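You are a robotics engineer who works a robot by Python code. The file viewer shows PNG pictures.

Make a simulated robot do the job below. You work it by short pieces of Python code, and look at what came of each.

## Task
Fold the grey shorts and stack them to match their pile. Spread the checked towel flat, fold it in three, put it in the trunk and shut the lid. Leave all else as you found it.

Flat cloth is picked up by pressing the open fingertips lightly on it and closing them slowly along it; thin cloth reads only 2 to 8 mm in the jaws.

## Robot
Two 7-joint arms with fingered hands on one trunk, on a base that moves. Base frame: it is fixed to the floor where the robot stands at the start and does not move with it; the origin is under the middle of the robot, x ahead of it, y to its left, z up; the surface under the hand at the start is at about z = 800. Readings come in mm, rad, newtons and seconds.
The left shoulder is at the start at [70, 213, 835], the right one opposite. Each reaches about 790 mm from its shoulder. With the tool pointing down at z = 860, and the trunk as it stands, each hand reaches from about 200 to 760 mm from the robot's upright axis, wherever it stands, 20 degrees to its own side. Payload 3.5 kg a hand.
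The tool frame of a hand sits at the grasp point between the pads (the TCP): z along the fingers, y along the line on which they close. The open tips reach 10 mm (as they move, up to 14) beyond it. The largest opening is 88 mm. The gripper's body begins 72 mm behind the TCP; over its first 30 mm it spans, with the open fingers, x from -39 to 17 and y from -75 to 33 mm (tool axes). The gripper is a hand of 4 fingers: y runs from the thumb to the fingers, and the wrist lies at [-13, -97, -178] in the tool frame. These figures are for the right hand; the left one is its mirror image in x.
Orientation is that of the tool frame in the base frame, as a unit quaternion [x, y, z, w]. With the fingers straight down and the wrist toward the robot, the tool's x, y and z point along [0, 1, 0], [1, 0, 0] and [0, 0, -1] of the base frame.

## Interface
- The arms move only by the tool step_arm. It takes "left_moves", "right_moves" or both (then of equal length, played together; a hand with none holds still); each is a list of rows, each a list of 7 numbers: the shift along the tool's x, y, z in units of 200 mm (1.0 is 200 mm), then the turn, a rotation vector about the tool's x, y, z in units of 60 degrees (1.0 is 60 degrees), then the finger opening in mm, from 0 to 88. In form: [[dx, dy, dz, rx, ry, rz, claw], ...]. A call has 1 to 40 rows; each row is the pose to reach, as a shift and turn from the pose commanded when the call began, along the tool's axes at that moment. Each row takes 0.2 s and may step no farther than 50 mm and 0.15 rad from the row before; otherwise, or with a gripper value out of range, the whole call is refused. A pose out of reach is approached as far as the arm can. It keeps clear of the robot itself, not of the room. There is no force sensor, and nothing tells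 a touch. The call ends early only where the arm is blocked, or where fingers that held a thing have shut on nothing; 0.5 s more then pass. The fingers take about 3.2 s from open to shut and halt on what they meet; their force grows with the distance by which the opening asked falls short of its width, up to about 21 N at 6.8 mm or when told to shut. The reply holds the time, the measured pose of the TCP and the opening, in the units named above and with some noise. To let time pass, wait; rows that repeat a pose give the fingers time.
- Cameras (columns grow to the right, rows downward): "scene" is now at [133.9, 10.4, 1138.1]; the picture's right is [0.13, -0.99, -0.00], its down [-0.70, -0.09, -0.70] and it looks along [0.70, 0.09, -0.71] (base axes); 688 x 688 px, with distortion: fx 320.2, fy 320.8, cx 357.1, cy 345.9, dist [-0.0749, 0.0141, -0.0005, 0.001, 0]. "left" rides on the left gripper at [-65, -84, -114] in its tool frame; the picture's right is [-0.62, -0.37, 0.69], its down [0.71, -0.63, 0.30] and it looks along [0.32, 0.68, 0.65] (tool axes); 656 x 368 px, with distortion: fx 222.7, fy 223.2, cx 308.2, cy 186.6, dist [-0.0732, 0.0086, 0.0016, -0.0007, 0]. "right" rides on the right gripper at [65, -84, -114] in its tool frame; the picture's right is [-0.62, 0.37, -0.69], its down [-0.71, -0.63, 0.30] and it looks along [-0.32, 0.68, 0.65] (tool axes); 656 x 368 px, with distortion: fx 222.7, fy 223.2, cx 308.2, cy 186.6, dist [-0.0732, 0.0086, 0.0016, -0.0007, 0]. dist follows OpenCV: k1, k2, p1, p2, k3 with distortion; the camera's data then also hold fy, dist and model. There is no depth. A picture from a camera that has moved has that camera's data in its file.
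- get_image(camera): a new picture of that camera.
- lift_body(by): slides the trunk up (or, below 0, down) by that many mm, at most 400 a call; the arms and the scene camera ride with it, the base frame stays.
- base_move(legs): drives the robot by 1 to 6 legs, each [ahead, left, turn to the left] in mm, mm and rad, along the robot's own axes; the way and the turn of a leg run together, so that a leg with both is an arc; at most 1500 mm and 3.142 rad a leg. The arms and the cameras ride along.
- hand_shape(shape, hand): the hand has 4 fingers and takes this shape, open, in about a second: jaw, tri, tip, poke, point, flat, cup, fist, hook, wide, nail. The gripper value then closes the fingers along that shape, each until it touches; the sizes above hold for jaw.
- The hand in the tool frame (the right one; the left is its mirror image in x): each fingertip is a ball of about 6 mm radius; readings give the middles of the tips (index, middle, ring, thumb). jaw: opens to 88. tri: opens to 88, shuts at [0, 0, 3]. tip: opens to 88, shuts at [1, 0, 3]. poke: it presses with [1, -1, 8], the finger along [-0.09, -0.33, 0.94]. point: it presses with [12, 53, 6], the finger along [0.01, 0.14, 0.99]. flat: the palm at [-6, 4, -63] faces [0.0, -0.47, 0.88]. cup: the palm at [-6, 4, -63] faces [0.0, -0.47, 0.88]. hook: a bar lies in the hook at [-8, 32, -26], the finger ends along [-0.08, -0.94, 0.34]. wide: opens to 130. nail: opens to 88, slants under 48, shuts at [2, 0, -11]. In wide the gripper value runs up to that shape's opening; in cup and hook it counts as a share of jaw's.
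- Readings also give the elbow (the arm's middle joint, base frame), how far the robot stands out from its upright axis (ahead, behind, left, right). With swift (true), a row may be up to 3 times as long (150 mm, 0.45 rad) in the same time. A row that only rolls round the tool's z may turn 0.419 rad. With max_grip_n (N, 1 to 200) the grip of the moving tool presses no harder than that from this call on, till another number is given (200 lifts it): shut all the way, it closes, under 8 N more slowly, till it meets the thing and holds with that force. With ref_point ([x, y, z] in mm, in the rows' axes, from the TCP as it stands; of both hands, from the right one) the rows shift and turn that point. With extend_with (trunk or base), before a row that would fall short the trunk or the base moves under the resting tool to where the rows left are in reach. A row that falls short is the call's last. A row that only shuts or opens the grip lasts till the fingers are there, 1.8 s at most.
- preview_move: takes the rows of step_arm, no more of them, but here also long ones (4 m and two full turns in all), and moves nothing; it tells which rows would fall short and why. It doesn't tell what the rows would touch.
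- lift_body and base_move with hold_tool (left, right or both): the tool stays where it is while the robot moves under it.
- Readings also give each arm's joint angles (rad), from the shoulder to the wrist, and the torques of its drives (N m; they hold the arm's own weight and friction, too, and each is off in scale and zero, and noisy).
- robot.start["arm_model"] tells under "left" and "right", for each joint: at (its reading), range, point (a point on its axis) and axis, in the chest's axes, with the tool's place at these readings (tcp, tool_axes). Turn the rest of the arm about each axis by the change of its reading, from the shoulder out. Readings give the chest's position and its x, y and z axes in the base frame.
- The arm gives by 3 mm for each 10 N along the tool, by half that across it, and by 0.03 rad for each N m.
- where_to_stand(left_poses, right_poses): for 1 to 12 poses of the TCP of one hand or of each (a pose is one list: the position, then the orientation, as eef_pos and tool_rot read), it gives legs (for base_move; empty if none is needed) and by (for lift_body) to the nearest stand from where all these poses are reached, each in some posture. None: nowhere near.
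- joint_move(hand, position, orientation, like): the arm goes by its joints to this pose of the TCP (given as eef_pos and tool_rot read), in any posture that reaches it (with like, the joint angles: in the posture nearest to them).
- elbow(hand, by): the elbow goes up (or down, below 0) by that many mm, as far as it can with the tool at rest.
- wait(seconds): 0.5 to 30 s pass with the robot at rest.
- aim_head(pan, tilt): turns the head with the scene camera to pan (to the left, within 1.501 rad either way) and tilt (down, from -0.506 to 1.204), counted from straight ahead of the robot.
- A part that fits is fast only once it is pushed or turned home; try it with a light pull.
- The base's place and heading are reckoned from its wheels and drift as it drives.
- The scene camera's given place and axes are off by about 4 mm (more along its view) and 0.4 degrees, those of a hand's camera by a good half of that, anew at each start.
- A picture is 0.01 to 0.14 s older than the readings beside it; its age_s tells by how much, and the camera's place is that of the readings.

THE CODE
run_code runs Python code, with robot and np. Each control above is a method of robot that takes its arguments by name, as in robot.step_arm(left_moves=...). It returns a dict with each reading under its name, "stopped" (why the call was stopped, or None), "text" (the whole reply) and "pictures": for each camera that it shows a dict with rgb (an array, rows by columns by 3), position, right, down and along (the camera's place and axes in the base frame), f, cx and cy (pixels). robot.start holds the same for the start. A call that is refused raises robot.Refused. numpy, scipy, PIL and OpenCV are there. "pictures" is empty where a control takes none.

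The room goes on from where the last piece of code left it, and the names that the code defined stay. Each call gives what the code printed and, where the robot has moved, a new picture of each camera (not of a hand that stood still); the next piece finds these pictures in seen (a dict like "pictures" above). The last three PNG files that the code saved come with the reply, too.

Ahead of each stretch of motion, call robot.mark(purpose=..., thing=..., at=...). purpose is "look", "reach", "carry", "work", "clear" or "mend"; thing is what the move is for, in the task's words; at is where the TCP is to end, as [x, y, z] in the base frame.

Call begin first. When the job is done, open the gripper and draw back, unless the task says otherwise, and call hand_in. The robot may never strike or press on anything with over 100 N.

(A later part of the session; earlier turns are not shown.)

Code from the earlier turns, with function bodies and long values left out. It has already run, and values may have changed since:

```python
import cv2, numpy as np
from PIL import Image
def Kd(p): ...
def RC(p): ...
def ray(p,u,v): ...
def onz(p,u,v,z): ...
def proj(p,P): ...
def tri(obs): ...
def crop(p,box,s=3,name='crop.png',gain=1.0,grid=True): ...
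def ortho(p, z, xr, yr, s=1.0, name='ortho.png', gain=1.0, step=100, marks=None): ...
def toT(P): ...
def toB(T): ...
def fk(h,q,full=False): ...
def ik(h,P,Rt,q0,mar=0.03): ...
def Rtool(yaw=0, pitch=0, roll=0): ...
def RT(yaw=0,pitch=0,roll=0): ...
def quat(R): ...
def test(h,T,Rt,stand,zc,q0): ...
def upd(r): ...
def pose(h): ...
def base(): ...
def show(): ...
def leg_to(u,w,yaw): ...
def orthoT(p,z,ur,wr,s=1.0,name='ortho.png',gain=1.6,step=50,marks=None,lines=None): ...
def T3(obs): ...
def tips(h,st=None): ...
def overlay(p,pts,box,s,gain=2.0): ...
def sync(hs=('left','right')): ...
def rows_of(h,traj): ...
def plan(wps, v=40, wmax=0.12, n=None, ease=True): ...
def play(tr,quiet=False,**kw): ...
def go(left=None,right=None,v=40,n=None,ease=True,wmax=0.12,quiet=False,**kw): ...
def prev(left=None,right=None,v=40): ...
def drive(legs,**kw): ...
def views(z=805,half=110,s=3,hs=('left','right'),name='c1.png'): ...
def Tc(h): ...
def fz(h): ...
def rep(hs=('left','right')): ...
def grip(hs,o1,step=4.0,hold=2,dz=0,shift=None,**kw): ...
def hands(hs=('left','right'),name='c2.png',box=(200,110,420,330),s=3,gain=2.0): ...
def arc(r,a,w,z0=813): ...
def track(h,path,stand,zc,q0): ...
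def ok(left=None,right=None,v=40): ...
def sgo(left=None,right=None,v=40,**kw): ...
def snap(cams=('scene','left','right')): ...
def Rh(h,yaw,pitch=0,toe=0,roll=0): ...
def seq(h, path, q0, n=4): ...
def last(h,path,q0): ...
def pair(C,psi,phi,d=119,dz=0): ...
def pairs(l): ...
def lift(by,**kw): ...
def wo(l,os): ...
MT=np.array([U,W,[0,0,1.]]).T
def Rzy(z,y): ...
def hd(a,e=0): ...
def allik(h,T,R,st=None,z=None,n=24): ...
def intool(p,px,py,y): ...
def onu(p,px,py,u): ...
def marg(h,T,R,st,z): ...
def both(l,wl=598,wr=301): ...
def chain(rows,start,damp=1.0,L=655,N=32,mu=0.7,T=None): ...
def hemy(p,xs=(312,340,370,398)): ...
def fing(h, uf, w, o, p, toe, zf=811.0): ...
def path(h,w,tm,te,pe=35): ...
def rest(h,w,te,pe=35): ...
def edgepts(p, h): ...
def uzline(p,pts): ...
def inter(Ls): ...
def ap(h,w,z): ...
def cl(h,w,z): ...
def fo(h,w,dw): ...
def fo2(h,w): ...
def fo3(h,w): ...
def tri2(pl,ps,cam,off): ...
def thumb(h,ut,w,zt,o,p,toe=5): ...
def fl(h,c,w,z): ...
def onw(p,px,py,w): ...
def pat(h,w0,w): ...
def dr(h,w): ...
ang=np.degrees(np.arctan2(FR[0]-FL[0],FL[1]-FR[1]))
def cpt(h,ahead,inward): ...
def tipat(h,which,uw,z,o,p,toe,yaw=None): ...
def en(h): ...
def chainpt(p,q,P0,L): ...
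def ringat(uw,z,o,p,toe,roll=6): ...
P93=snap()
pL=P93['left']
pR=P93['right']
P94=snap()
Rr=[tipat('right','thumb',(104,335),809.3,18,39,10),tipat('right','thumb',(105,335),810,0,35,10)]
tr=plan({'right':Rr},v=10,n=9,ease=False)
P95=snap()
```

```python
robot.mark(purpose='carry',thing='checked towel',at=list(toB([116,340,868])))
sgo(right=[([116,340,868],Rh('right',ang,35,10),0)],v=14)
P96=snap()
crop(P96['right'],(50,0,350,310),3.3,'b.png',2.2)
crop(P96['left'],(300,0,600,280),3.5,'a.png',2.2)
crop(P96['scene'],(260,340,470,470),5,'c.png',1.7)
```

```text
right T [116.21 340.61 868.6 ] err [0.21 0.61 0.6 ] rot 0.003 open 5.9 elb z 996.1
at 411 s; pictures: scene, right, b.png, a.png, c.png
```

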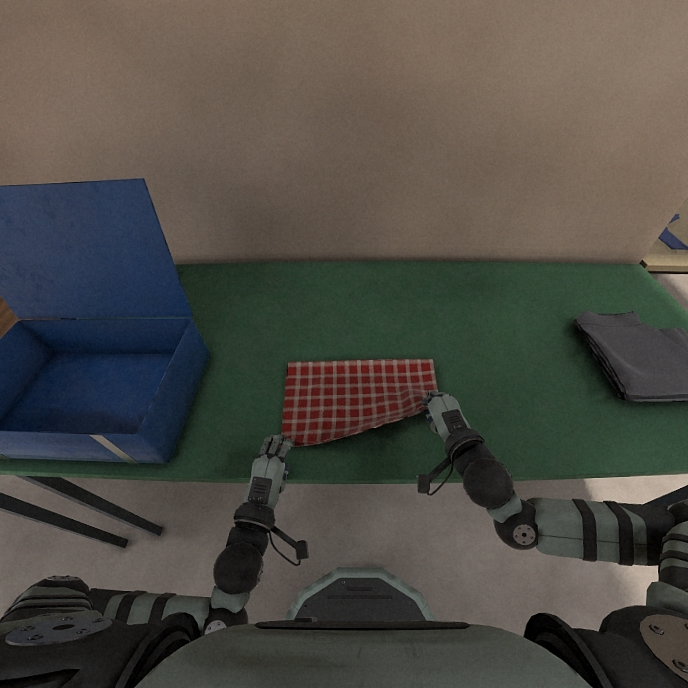

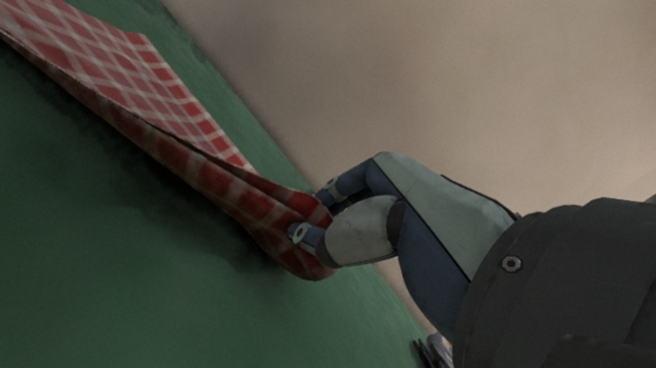

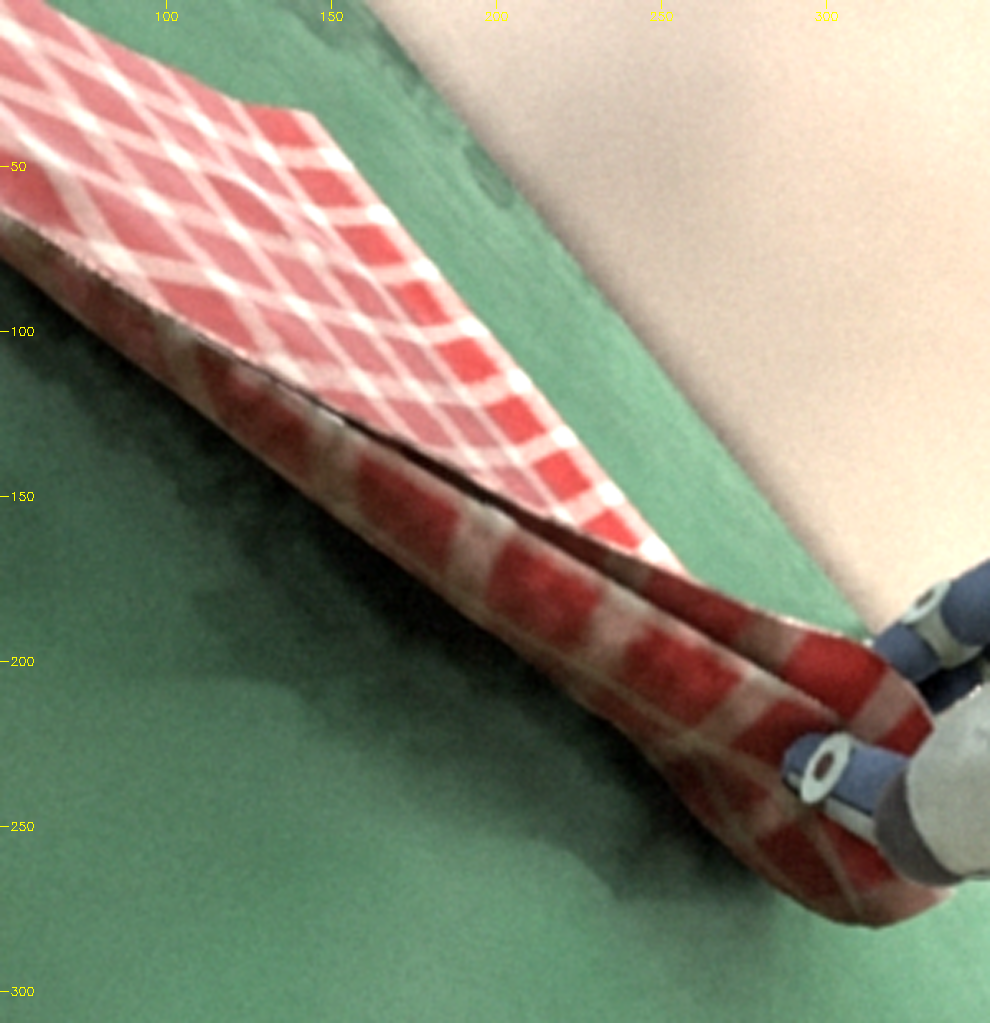

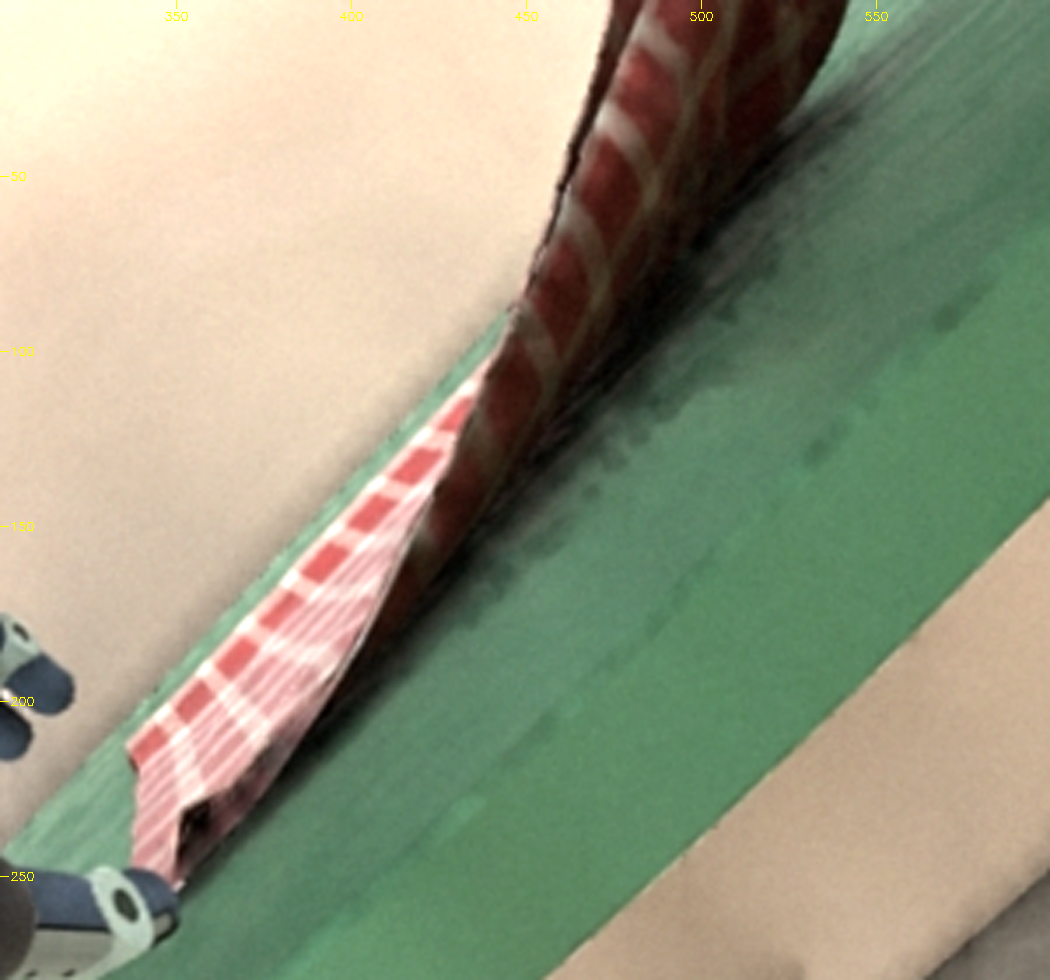

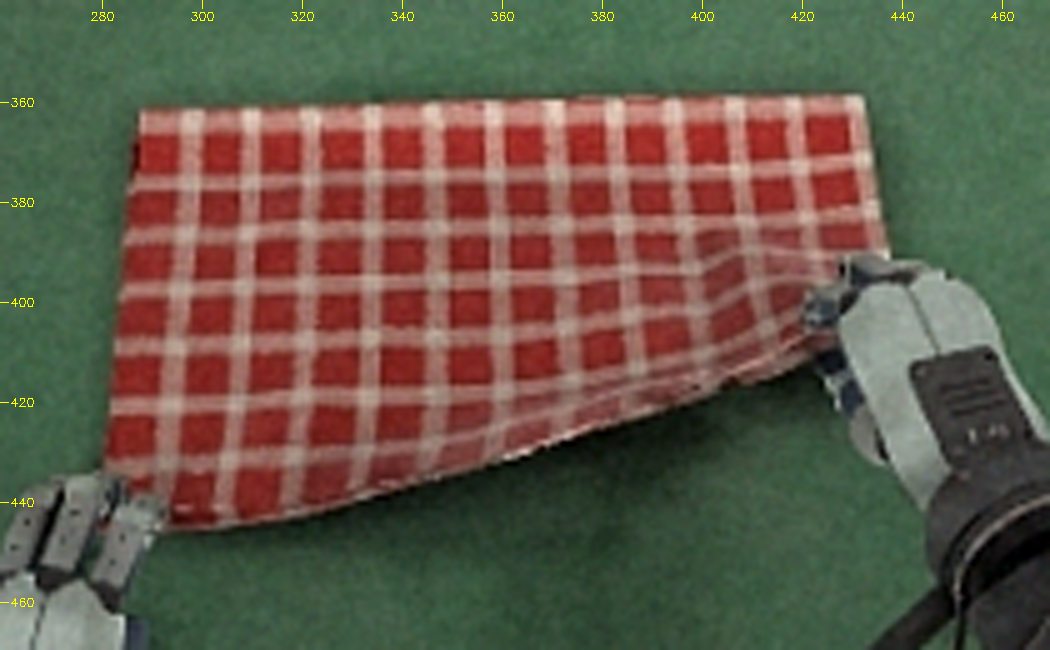

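```python
pL=P96['left']
for px,py in [(352,253),(368,233),(385,208),(400,187),(412,162),(424,138),(438,105)]:
    print((px,py),[onu(pL,px,py,u).round(0) for u in (70,76,82)])
for px,py in [(295,445.5),(310,444),(320,442),(335,438.5),(350,433.5),(370,427.5)]:
    print([toT(onz(P96['scene'],px,py,z)).round(0) for z in (808,815,822,830)])
```

```text
(352, 253) [array([ 70., 625., 806.]), array([ 76., 627., 805.]), array([ 82., 629., 803.])]
(368, 233) [array([ 70., 604., 809.]), array([ 76., 605., 807.]), array([ 82., 606., 806.])]
(385, 208) [array([ 70., 580., 813.]), array([ 76., 580., 812.]), array([ 82., 581., 811.])]
(400, 187) [array([ 70., 560., 816.]), array([ 76., 560., 815.]), array([ 82., 559., 814.])]
(412, 162) [array([ 70., 540., 823.]), array([ 76., 539., 822.]), array([ 82., 538., 821.])]
(424, 138) [array([ 70., 521., 829.]), array([ 76., 520., 828.]), array([ 82., 518., 828.])]
(438, 105) [array([ 70., 496., 838.]), array([ 76., 494., 838.]), array([ 82., 491., 837.])]
[array([ 62., 608., 808.]), array([ 59., 606., 815.]), array([ 56., 605., 822.]), array([ 52., 603., 830.])]
[array([ 65., 577., 808.]), array([ 62., 576., 815.]), array([ 59., 575., 822.]), array([ 55., 574., 830.])]
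[array([ 70., 556., 808.]), array([ 67., 556., 815.]), array([ 63., 555., 822.]), array([ 60., 554., 830.])]
[array([ 78., 525., 808.]), array([ 74., 525., 815.]), array([ 71., 524., 822.]), array([ 67., 524., 830.])]
[array([ 89., 494., 808.]), array([ 86., 494., 815.]), array([ 82., 494., 822.]), array([ 78., 494., 830.])]
[array([103., 451., 808.]), array([ 99., 452., 815.]), array([ 96., 452., 822.]), array([ 92., 452., 830.])]
at 411 s; pictures: none, as the robot has not moved
```

```python
robot.mark(purpose='reach',thing='checked towel',at=list(toB([92,600,816])))
L=[tipat('left','thumb',(48,574),812,38,46,10),tipat('left','thumb',(68,558),809,36,44,10),tipat('left','thumb',(84,562),809,34,44,10),tipat('left','thumb',(85,580),809,33,44,10),tipat('left','thumb',(84,600),809,33,44,10)]
sgo(left=L,v=11)
rep(['left']);print([toT(t) for t in tips('left')])
P97=snap()
crop(P97['left'],(270,130,470,310),5.2,'a.png',2.2)
crop(P97['right'],(0,0,350,310),3,'b.png',2.2)
crop(P97['scene'],(260,340,470,470),5,'c.png',1.7)
```

```text
PREVIEW 14 rows: left hand would fall short: row 2, 3, 4, 5, 6, 7, 8 (row 2: joint 5, 7 at its end (1 is at the shoulder); short by 10.0 mm and 0.017 rad; another posture of the arm reaches the last pose; with extend_with the robot looks for a place from which the rows are in reach)
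left fingertips at the last pose, as now bent (base frame): [[687.0, 365.0, 841.0], [695.0, 378.0, 841.0], [700.0, 391.0, 844.0], [658.0, 387.0, 806.0]]
Traceback (most recent call last):
  File "code173", line 4, in <module>
    sgo(left=L,v=11)
    ~~~^^^^^^^^^^^^^
  File "code23", line 13, in sgo
    raise RuntimeError('not in reach')
RuntimeError: not in reach
at 411 s; pictures: scene
```

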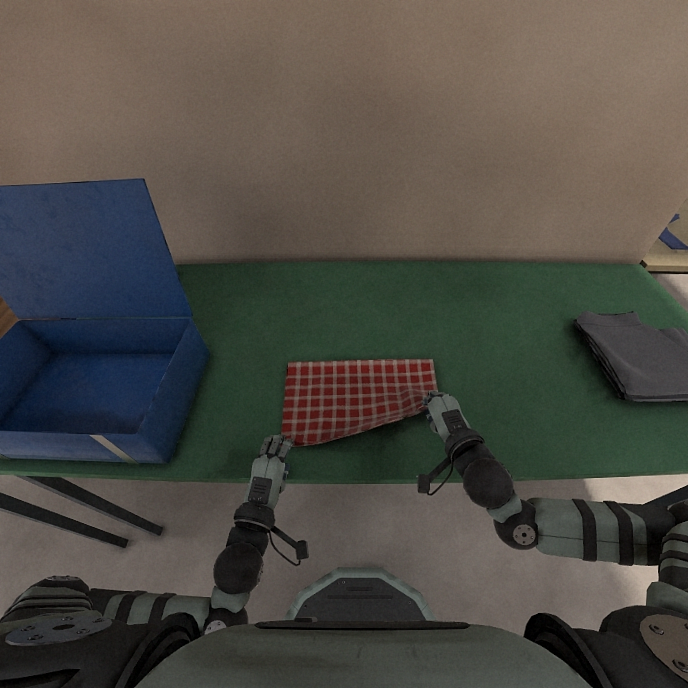

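```python
show()
print([ (j['range']) for j in robot.start['arm_model']['left']['joints']] if 'joints' in robot.start['arm_model']['left'] else robot.start['arm_model']['left'])
def mk(p,toe,roll=0):
    def tp(uw,z,o,pp,tt):
        R=Rh('left',ang,pp,tt,roll);return (np.array([uw[0],uw[1],z])-MT.T@R@np.array([0,-(6+o/2),2]),R,o)
    return [tp((48,574),812,38,(p+50)/2 if p<44 else p,toe),tp((68,558),809,36,p,toe),tp((84,562),809,34,p,toe),tp((85,580),809,33,p,toe),tp((84,600),809,33,p,toe)]
for p,toe in [(44,20),(44,28),(36,20),(36,12),(30,20),(44,0)]:
    print(p,toe,ok(left=mk(p,toe),v=11))
```

```text
t 410.6 base T [-349.62  478.96] yaw -0.2 chest z 1139.6
  left [ 36.2  619.26 841.5 ] open 37.8 elbow [-229.1   886.84  921.9 ] q [ 0.23  0.81  1.5   2.29 -1.46  0.22 -3.02]
  right [116.21 340.61 868.6 ] open 5.9 elbow [-155.92   39.03  996.1 ] q [ 0.72  0.97  1.51  2.31 -0.97  0.85 -2.57]
{'at': [2.96706, 0.2913, 0.94003, 1.48196, 1.26746, -0.73409, -0.49759], 'range': [[-1.15192, 2.96706], [-0.40143, 2.56563], [-2.56563, 2.56563], [0.03491, 2.51327], [-1.46608, 1.46608], [-2.00713, 2.00713], [-3.00197, 3.00197]], 'point': [[68.1, 145.8, 0.2], [68.1, 213.3, 0.2], [82.7, 238.8, 83.7], [134.6, 275.8, 282.3], [278.0, 121.0, 355.9], [344.6, 143.9, 339.4], [378.2, 143.7, 295.8]], 'axis': [[0.0, -1.0, 0.0005], [-0.9852, 0.0001, 0.1715], [-0.1643, -0.2877, -0.9435], [0.7665, 0.5648, -0.3057], [0.1086, 0.3551, 0.9285], [0.3751, -0.8796, 0.2926], [-0.6107, 0.0029, 0.7918]], 'slides': [False, False, False, False, False, False, False], 'tcp': [443.4, 130.8, 162.6], 'tool_axes': [[0.0032, 1.0, -0.0012], [0.9999, -0.0032, 0.0112], [0.0112, -0.0013, -0.9999]]}
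44 20 True
44 28 True
36 20 True
PREVIEW 14 rows: left hand would fall short: row 2, 3, 4, 5, 6, 7, 8 (row 2: joint 5, 7 at its end (1 is at the shoulder); short by 10.0 mm and 0.017 rad; another posture of the arm reaches the last pose; with extend_with the robot looks for a place from which the rows are in reach)
left fingertips at the last pose, as now bent (base frame): [[690.0, 362.0, 836.0], [698.0, 375.0, 836.0], [704.0, 387.0, 839.0], [657.0, 387.0, 806.0]]
36 12 False
30 20 True
PREVIEW 14 rows: left hand would fall short: row 1, 2, 3, 4, 5, 6, 7, 8, 9, 10, 11, 12, 13, 14 (row 1: joint 5, 7 at its end (1 is at the shoulder); short by 5.0 mm and 0.017 rad; another posture of the arm reaches the last pose; with extend_with the robot looks for a place from which the rows are in reach)
left fingertips at the last pose, as now bent (base frame): [[691.0, 370.0, 841.0], [696.0, 384.0, 841.0], [699.0, 398.0, 844.0], [658.0, 387.0, 806.0]]
44 0 False
at 411 s; pictures: scene
```

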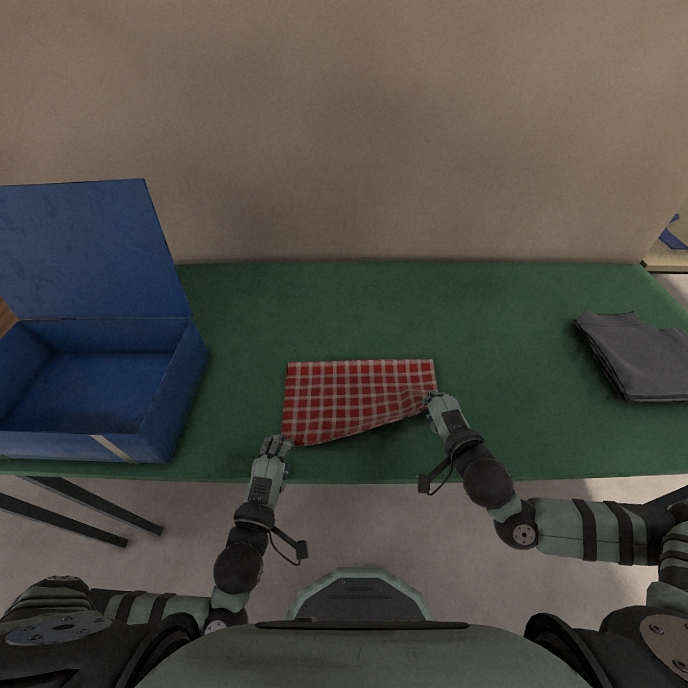

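```python
L=mk(44,20);L[-1]=tipat('left','thumb',(84,600),809,33,42,15)
sgo(left=L,v=11)
rep(['left']);print([toT(t) for t in tips('left')])
P97=snap()
crop(P97['left'],(270,130,470,310),5.2,'a.png',2.2)
crop(P97['right'],(0,0,350,310),3,'b.png',2.2)
crop(P97['scene'],(260,340,470,470),5,'c.png',1.7)
```

```text
left T [ 99.   596.46 826.8 ] err [-0.02 -0.24  1.26] rot 0.004 open 32.8 elb z 937.1
left cmd z 825.5 z 826.8 dz 1.3 tq [ 5.37  3.96  2.33  3.52 -0.46 -0.09 -0.04] open 32.8 tipz [ 3.3  3.6 -0.9  1.7]
[array([117.1 , 587.51, 840.01]), array([120.55, 601.9 , 839.8 ]), array([120.56, 615.94, 843.1 ]), array([ 84.07, 599.07, 810.89])]
at 414 s; pictures: scene, left, a.png, b.png, c.png
```

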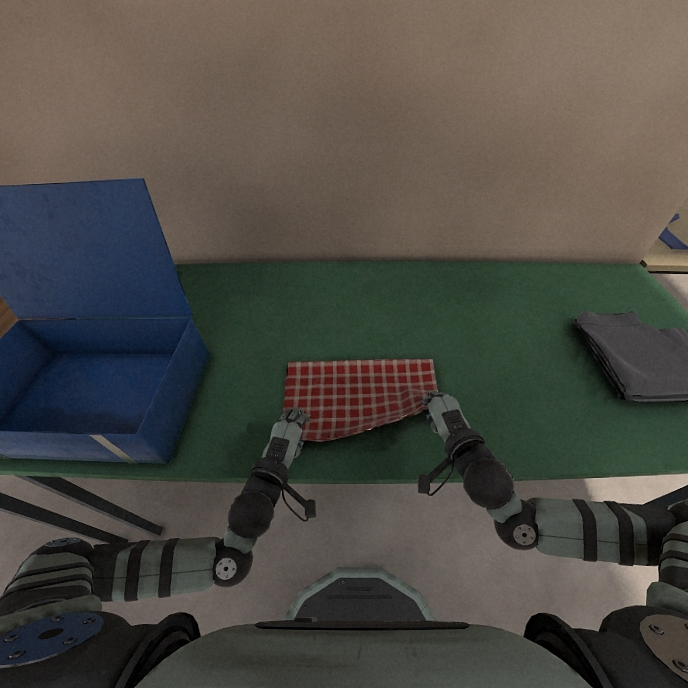

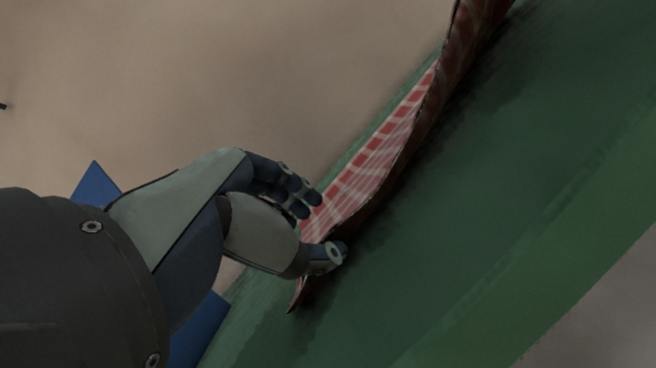

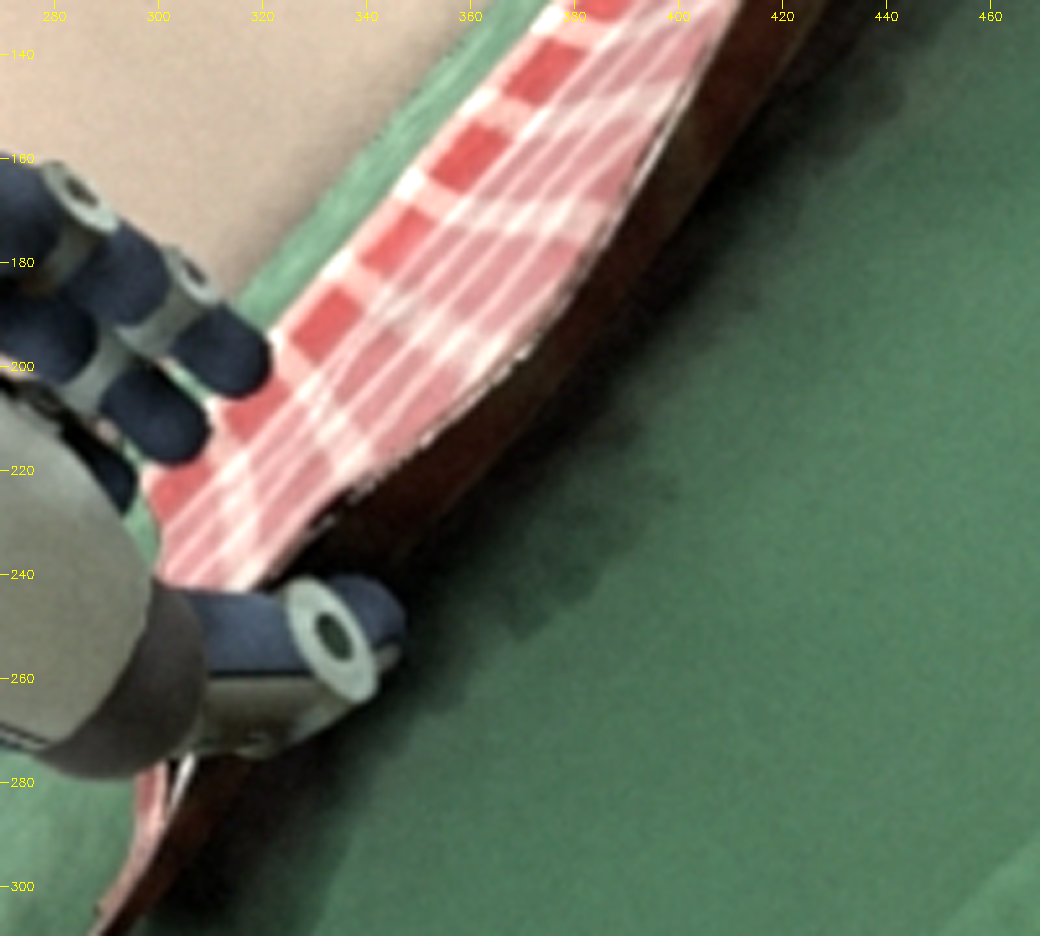

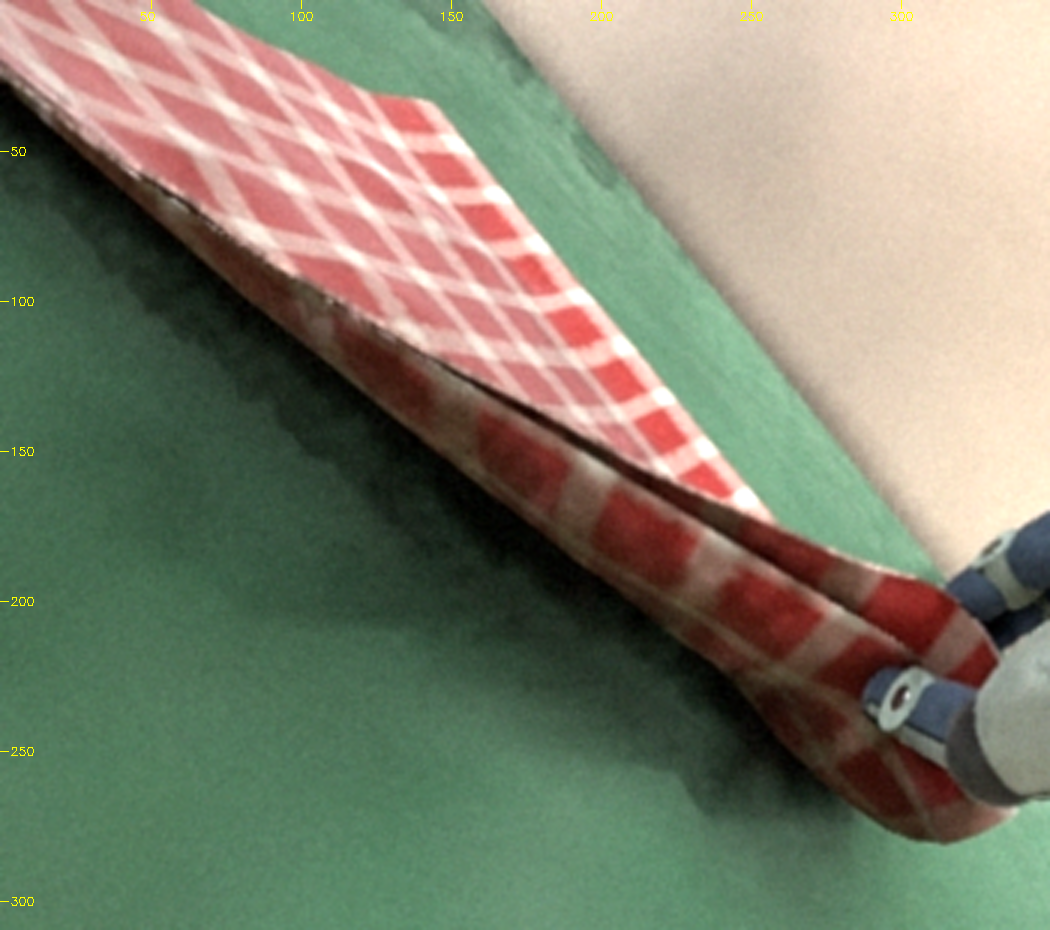

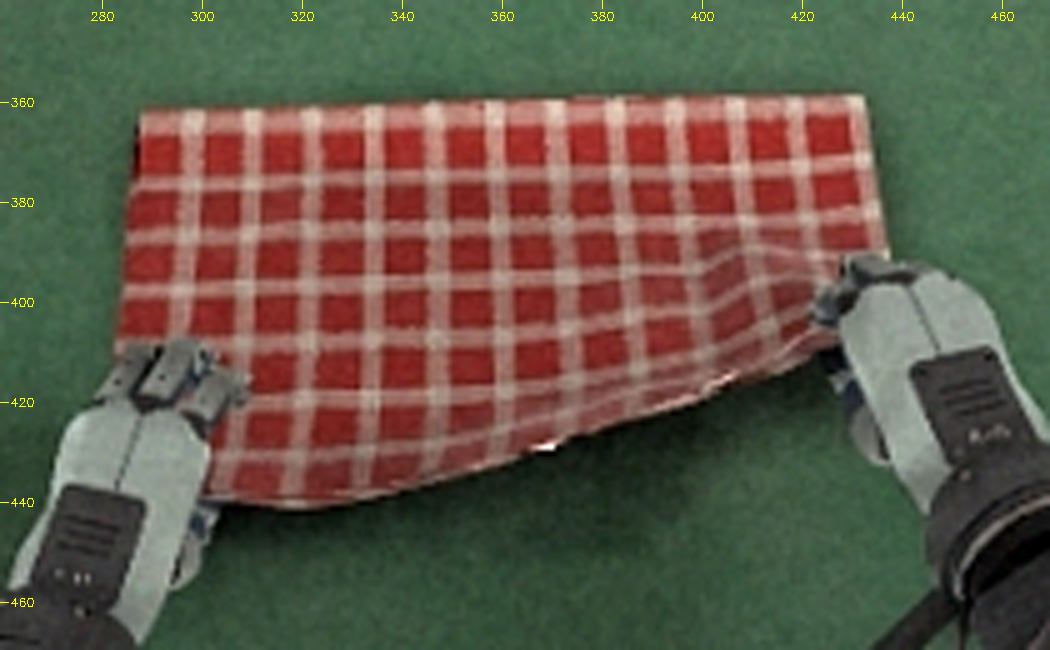

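```python
L=[tipat('left','thumb',(89,600),809.2,20,39,14),tipat('left','thumb',(90,600),810,0,35,13)]
tr=plan({'left':L},v=10,n=9,ease=False);tr['left']+= [tr['left'][-1]]*3
play(tr)
rep();print([toT(t) for t in tips('left')])
P98=snap()
crop(P98['left'],(270,130,470,310),5.2,'a.png',2.4)
crop(P98['scene'],(260,340,470,470),5,'c.png',1.7)
```

```text
left T [ 94.21 599.63 815.9 ] err [0.5  0.31 0.82] rot 0.005 open 4.2 elb z 935.0
left cmd z 815.1 z 815.9 dz 0.8 tq [ 5.56  3.5   2.77  4.22 -0.51 -0.36 -0.01] open 4.2 tipz [ 2.1  2.   1.5 -0.4]
right cmd z 868.0 z 868.2 dz 0.2 tq [ 6.52  3.13  4.35  4.68 -0.86 -0.54 -0.01] open 5.9 tipz [3.2 3.3 1.4 0.1]
[array([100.91, 592.8 , 818.87]), array([102.64, 608.86, 818.13]), array([102.12, 621.15, 816.8 ]), array([ 92.77, 601.21, 815.19])]
at 417 s; pictures: scene, left, a.png, c.png
```

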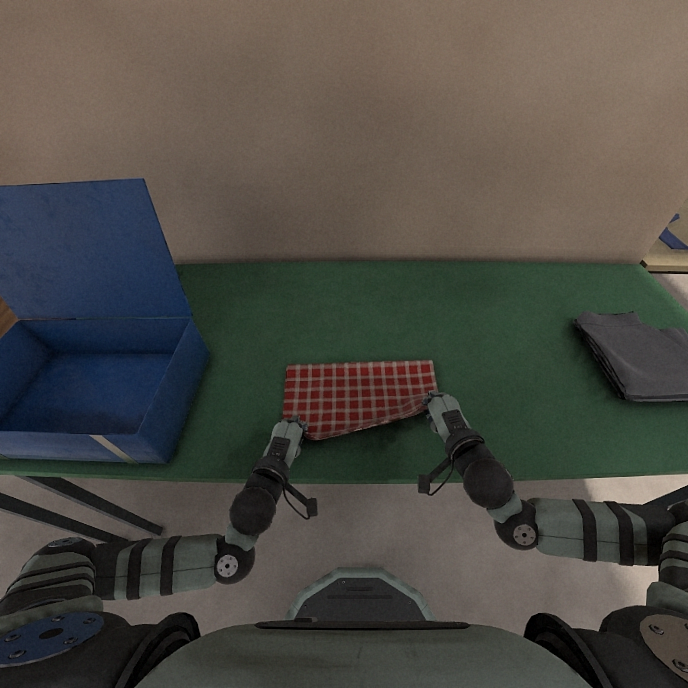

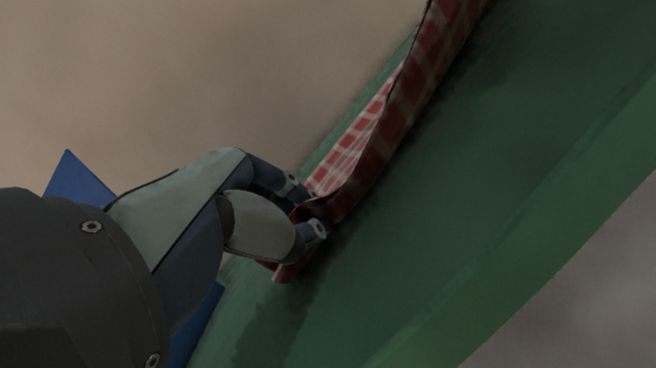

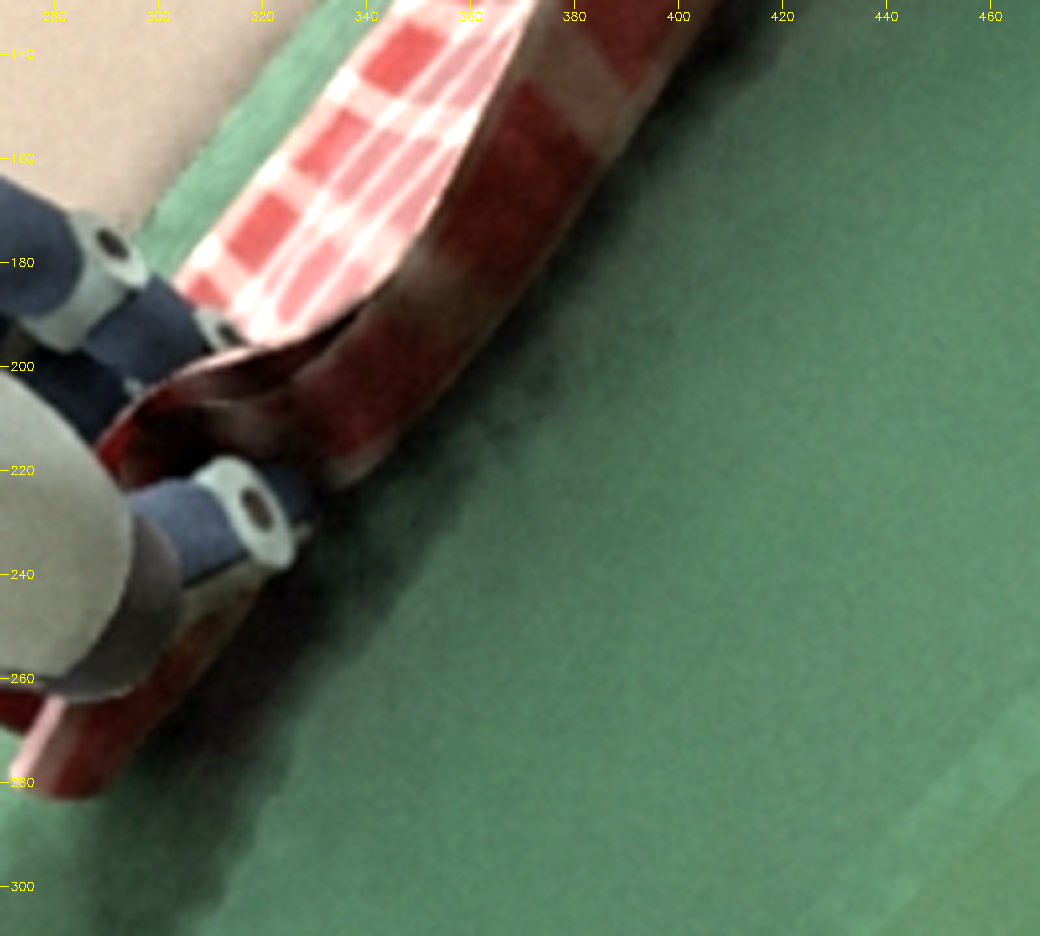

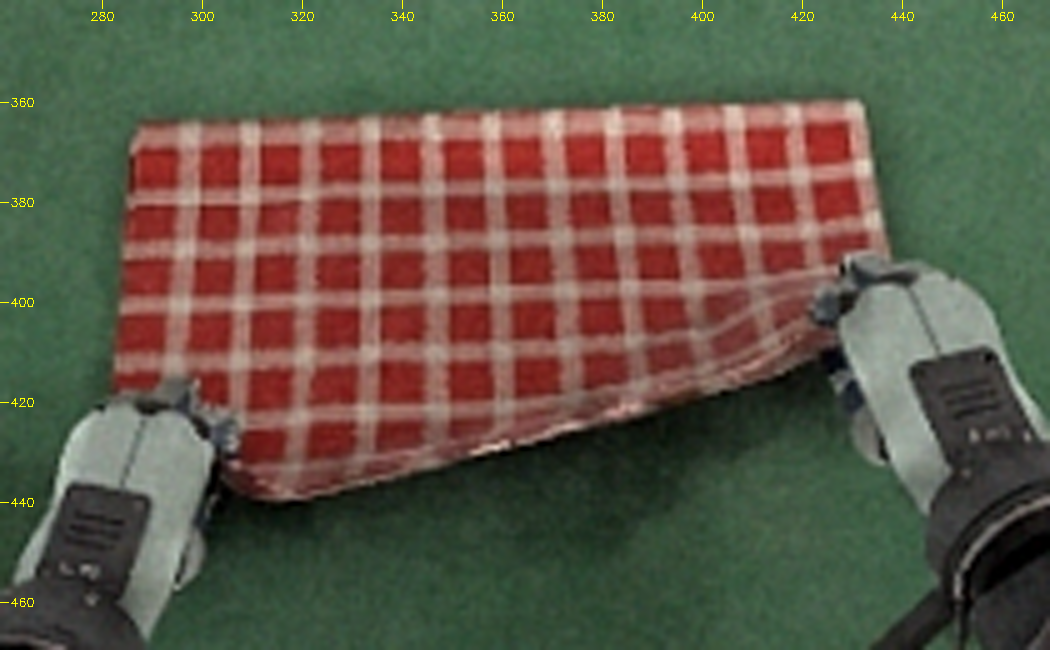

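```python
show()
wc=479.;hw=132.
def both(lst):
    # lst of (u,z,pitch,toe,open,wc,yaw)
    L=[];Rr=[]
    for u,z,p,toe,o,c in lst:
        L.append(([u,c+hw,z],Rh('left',0,p,toe),o));Rr.append(([u,c-hw,z],Rh('right',0,p,toe),o))
    return L,Rr
for toe in (10,16,22):
  for ub in (-370,-390):
    du=-349.6-ub;dz=-137
    A=[(118,885,30,max(toe-3,12),0,472),(115,960,18,toe,0,475),(60+du,1038,5,toe,0,479)]
    B=[(58+du,1015+dz,0,toe,0,479),(140+du,920+dz,-5,toe,0,479),(238+du,822+dz,-12,toe,0,479),(263+du,826+dz,-12,toe,30,479),(255+du,960+dz,0,toe,30,479)]
    L,Rr=both(A+B)
    print(toe,ub,ok(L,Rr,v=30))
```

```text
t 417.0 base T [-349.62  478.96] yaw -0.2 chest z 1139.3
  left [ 94.21 599.63 815.9 ] open 4.2 elbow [-184.39  885.19  935.  ] q [ 0.42  0.81  1.64  2.21 -1.14  0.7  -2.81]
  right [116.22 340.3  868.2 ] open 5.9 elbow [-155.2    38.03  996.  ] q [ 0.72  0.97  1.5   2.31 -0.98  0.85 -2.57]
PREVIEW 36 rows: left hand would fall short: row 5 (row 5: the arm can't take that pose from this posture; short by 24.0 mm and 0.07 rad; another posture of the arm reaches the last pose; with extend_with the robot looks for a place from which the rows are in reach)
left fingertips at the last pose, as now bent (base frame): [[846.0, 318.0, 820.0], [853.0, 331.0, 821.0], [857.0, 344.0, 822.0], [840.0, 328.0, 823.0]]
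right fingertips at the last pose, as now bent (base frame): [[755.0, 80.0, 820.0], [752.0, 69.0, 820.0], [746.0, 56.0, 822.0], [742.0, 80.0, 823.0]]
10 -370 False
PREVIEW 36 rows: left hand would fall short: row 5 (row 5: the arm can't take that pose from this posture; short by 23.0 mm and 0.07 rad; another posture of the arm reaches the last pose; with extend_with the robot looks for a place from which the rows are in reach)
left fingertips at the last pose, as now bent (base frame): [[864.0, 311.0, 820.0], [871.0, 324.0, 821.0], [876.0, 337.0, 822.0], [859.0, 321.0, 823.0]]
right fingertips at the last pose, as now bent (base frame): [[774.0, 73.0, 820.0], [771.0, 62.0, 820.0], [765.0, 49.0, 822.0], [760.0, 72.0, 823.0]]
10 -390 False
16 -370 True
16 -390 True
22 -370 True
22 -390 True
at 417 s; pictures: scene
```

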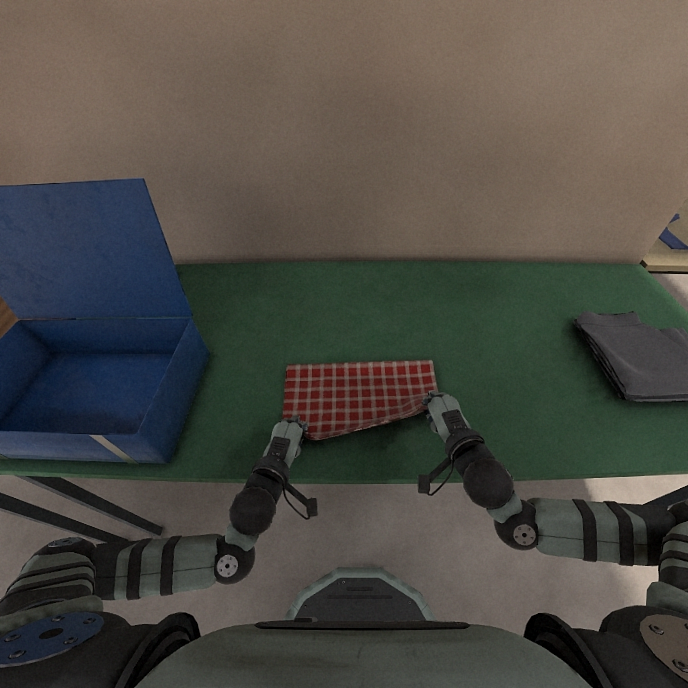

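```python
robot.mark(purpose='carry',thing='checked towel',at=list(toB([90,611,1040])))
toe=16
L,Rr=both([(122,885,30,14,0,472),(122,960,18,toe,0,475),(105,1015,8,toe,0,478),(90,1042,5,toe,0,479)])
sgo(L,Rr,v=20)
P99=snap()
Image.fromarray(np.clip(np.vstack([P99['left']['rgb'],P99['right']['rgb']])*2.0,0,255).astype(np.uint8)).resize((984,1104),Image.BICUBIC).save('b.png')
crop(P99['scene'],(220,260,500,480),3.8,'c.png',1.7)
show()
```

```text
left T [  89.01  611.76 1042.7 ] err [-0.99  0.76  0.7 ] rot 0.003 open 4.2 elb z 1248.9
right T [  89.04  347.66 1042.  ] err [-0.96  0.66  0.  ] rot 0.004 open 5.9 elb z 1270.8
t 420.5 base T [-349.62  478.96] yaw -0.2 chest z 1139.3
  left [  89.01  611.76 1042.7 ] open 4.2 elbow [ -84.49  888.79 1248.9 ] q [ 2.09  0.82  1.6   2.35  1.4   0.17 -0.28]
  right [  89.04  347.66 1042.  ] open 5.9 elbow [ -98.27   71.15 1270.8 ] q [ 2.22  0.81  1.43  2.35  1.28  0.16 -0.28]
at 421 s; pictures: scene, right, left, b.png, c.png
```

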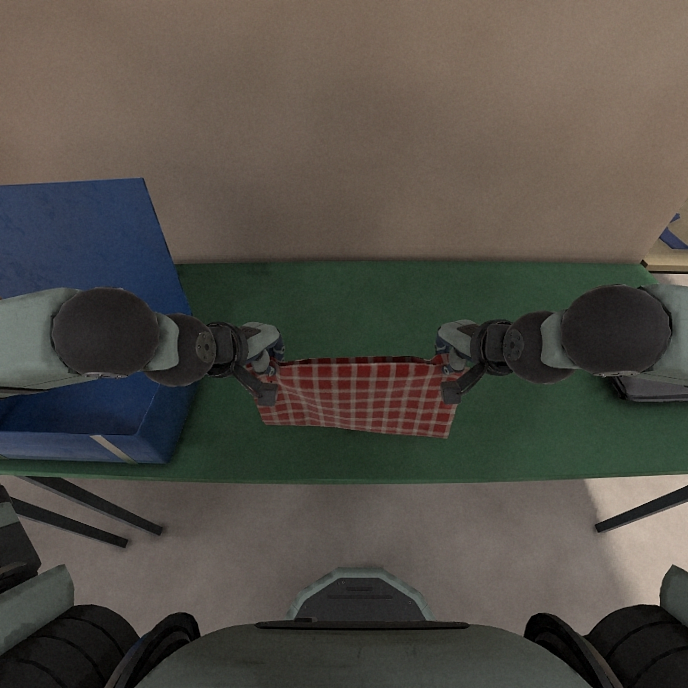

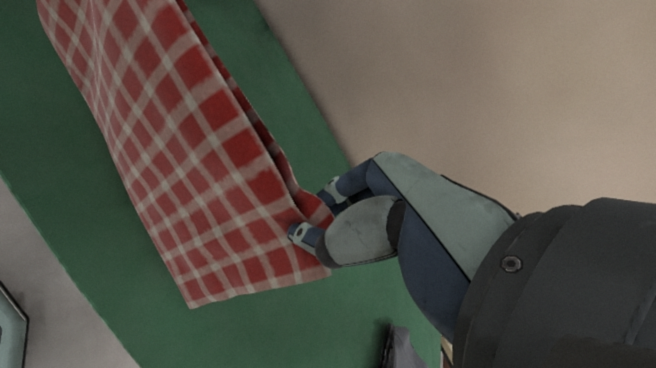

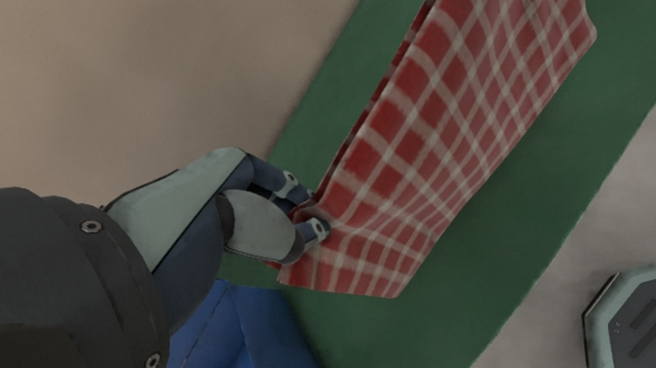

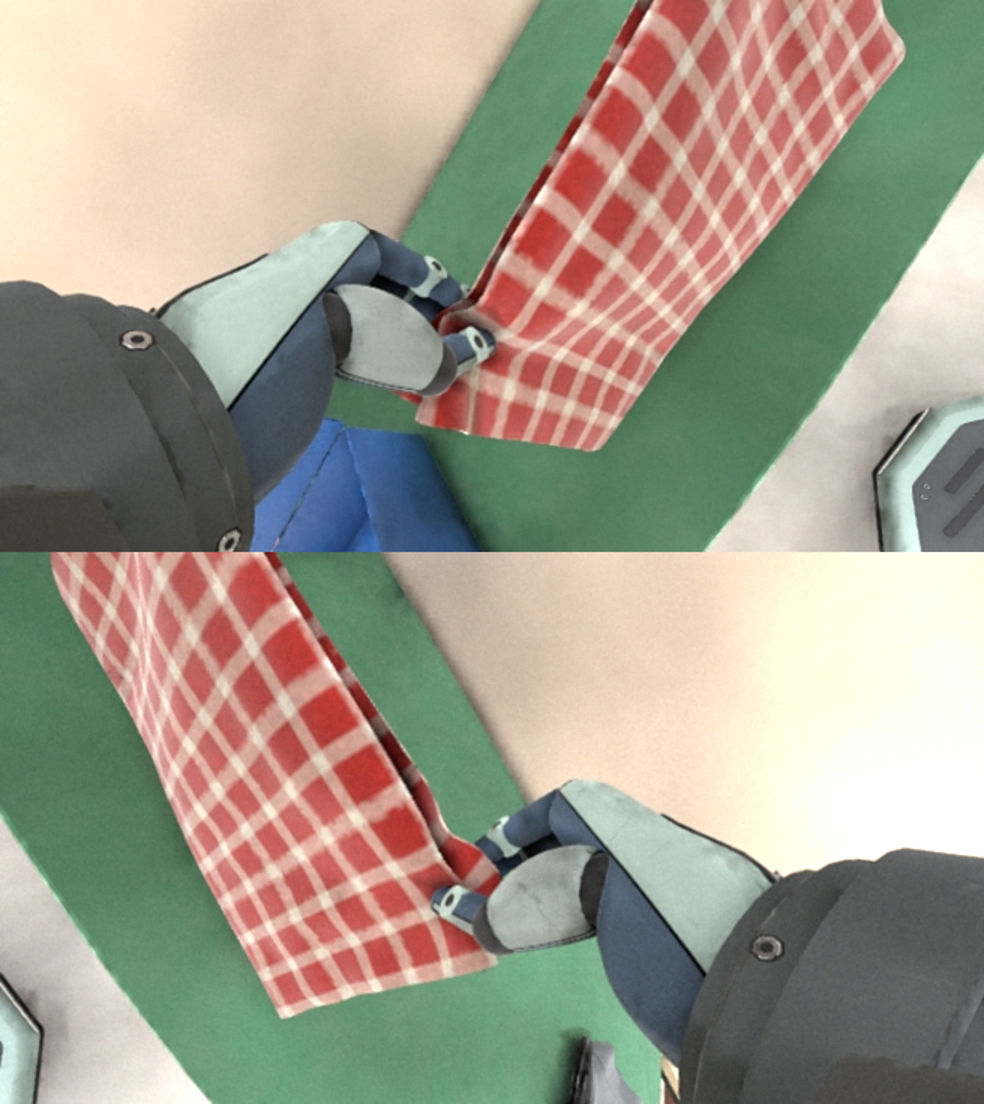

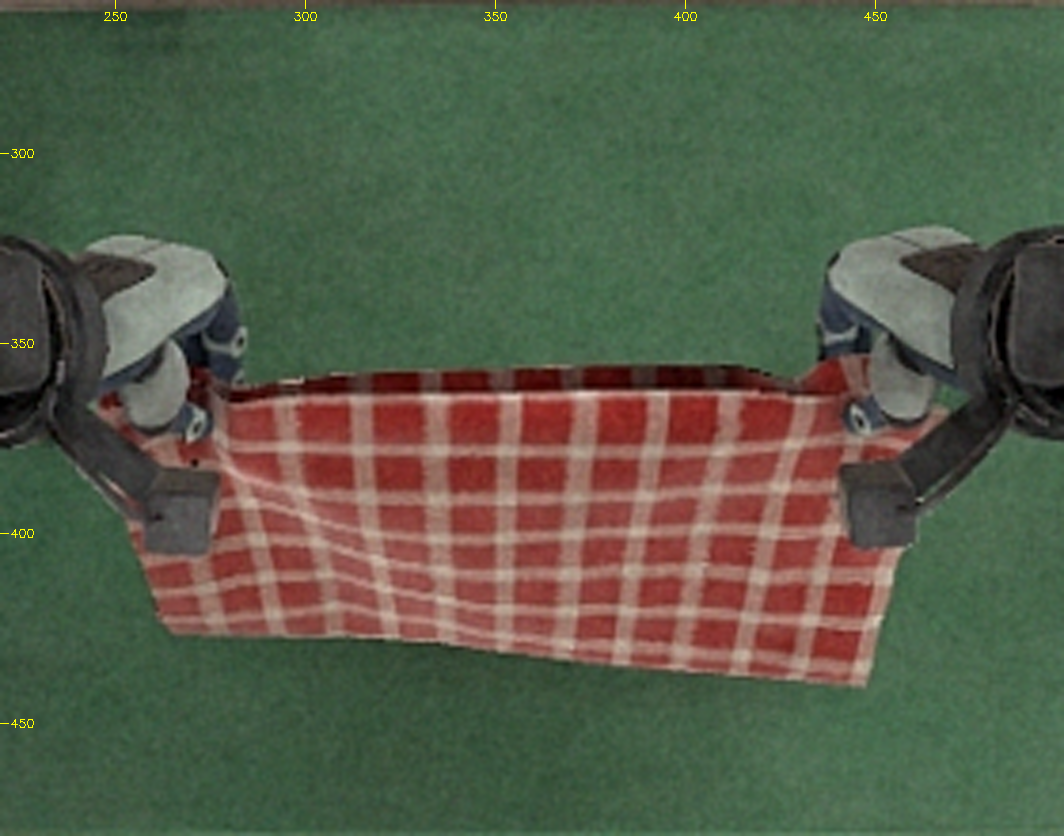

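```python
out=[]
for k,v in list(globals().items()):
    p=None
    if isinstance(v,dict):
        if 'rgb' in v and np.shape(v['rgb'])[0]==688: p=v
        elif 'scene' in v and isinstance(v['scene'],dict) and 'rgb' in v['scene']: p=v['scene']
    if p is not None:
        a=MT.T@np.array(p['along']);out.append((k,toT(p['position']).round(0).tolist(),round(float(np.degrees(np.arctan2(a[1],a[0])))),round(float(np.degrees(np.arcsin(-a[2]))))))
last=None
for o in out:
    if o[1:]!=last: print(o)
    last=o[1:]
```

```text
('seen', [-215.0, 479.0, 1437.0], 0, 49)
('S0', [-268.0, 59.0, 1138.0], 29, 45)
('P3', [-84.0, 225.0, 1313.0], 0, 49)
('LAST', [-99.0, 550.0, 1422.0], -3, 49)
('P4', [-47.0, 228.0, 1313.0], 0, 49)
('P5', [-46.0, 227.0, 1313.0], 0, 49)
('S6', [-194.0, 232.0, 1421.0], 0, 49)
('S', [-210.0, 477.0, 1566.0], 0, 49)
('P7', [-193.0, 232.0, 1422.0], 0, 49)
('P8', [-196.0, 231.0, 1423.0], 0, 49)
('P9', [-101.0, 546.0, 1422.0], -3, 49)
('P10', [-99.0, 550.0, 1422.0], -3, 49)
('P11', [-101.0, 549.0, 1422.0], -3, 49)
('P12', [-99.0, 549.0, 1422.0], -3, 49)
('P14', [-99.0, 549.0, 1421.0], -3, 49)
('P16', [-99.0, 550.0, 1421.0], -3, 49)
('P18', [-99.0, 549.0, 1421.0], -3, 49)
('P19', [-100.0, 548.0, 1506.0], -3, 49)
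('P20', [-143.0, -119.0, 1506.0], 0, 49)
('P21', [-141.0, -118.0, 1506.0], 0, 49)
('P23', [-142.0, -119.0, 1505.0], 0, 49)
('P24', [-143.0, -119.0, 1506.0], 0, 49)
('P25', [-193.0, -119.0, 1506.0], 0, 49)
('P26', [-93.0, -118.0, 1505.0], 0, 49)
('P27', [-93.0, -118.0, 1507.0], 0, 49)
('S9', [-101.0, 546.0, 1422.0], -3, 49)
('S19', [-100.0, 548.0, 1506.0], -3, 49)
('P28', [-109.0, 449.0, 1506.0], 0, 49)
('P29', [-109.0, 448.0, 1506.0], 0, 49)
('P32', [-110.0, 448.0, 1506.0], 0, 49)
('P33', [-108.0, 448.0, 1506.0], 0, 49)
('P34', [-108.0, 447.0, 1568.0], 0, 49)
('P35', [-107.0, 449.0, 1568.0], 0, 49)
('P43', [-108.0, 449.0, 1568.0], 0, 49)
('P44', [-41.0, 449.0, 1568.0], 0, 49)
('P45', [-42.0, 449.0, 1568.0], 0, 49)
('P46', [-41.0, 449.0, 1568.0], 0, 49)
('P47', [-44.0, 449.0, 1568.0], 0, 49)
('P48', [-41.0, 449.0, 1568.0], 0, 49)
('P49', [-43.0, 449.0, 1568.0], 0, 49)
('P50', [-152.0, 450.0, 1568.0], 0, 49)
('P51', [-153.0, 450.0, 1568.0], 0, 49)
('P52', [-155.0, 450.0, 1568.0], 0, 49)
('P54', [-39.0, 476.0, 1467.0], 0, 49)
('P55', [-40.0, 476.0, 1468.0], 0, 49)
('P56', [-37.0, 476.0, 1567.0], 0, 49)
('P57', [-210.0, 477.0, 1567.0], 0, 49)
('P58', [-214.0, 477.0, 1567.0], 0, 49)
('P60', [-215.0, 477.0, 1567.0], 0, 49)
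('P61', [-216.0, 477.0, 1567.0], 0, 49)
('P64', [-210.0, 477.0, 1566.0], 0, 49)
('P66', [-211.0, 477.0, 1566.0], 0, 49)
('P68', [-210.0, 477.0, 1566.0], 0, 49)
('P71', [-212.0, 477.0, 1566.0], 0, 49)
('P72', [-213.0, 477.0, 1566.0], 0, 49)
('P73', [-38.0, 488.0, 1438.0], 0, 49)
('P74', [-41.0, 488.0, 1439.0], 0, 49)
('P75', [-38.0, 488.0, 1438.0], 0, 49)
('P81', [-38.0, 489.0, 1438.0], 0, 49)
('P82', [-38.0, 488.0, 1438.0], 0, 49)
('P84', [-38.0, 489.0, 1438.0], 0, 49)
('P87', [-38.0, 488.0, 1439.0], 0, 49)
('P88', [-39.0, 488.0, 1438.0], 0, 49)
('P89', [-214.0, 480.0, 1438.0], 0, 49)
('P90', [-216.0, 480.0, 1438.0], 0, 49)
('P92', [-216.0, 479.0, 1438.0], 0, 49)
('P93', [-218.0, 479.0, 1438.0], 0, 49)
('P95', [-217.0, 479.0, 1438.0], 0, 49)
('P99', [-215.0, 479.0, 1437.0], 0, 49)
at 421 s; pictures: none, as the robot has not moved
```

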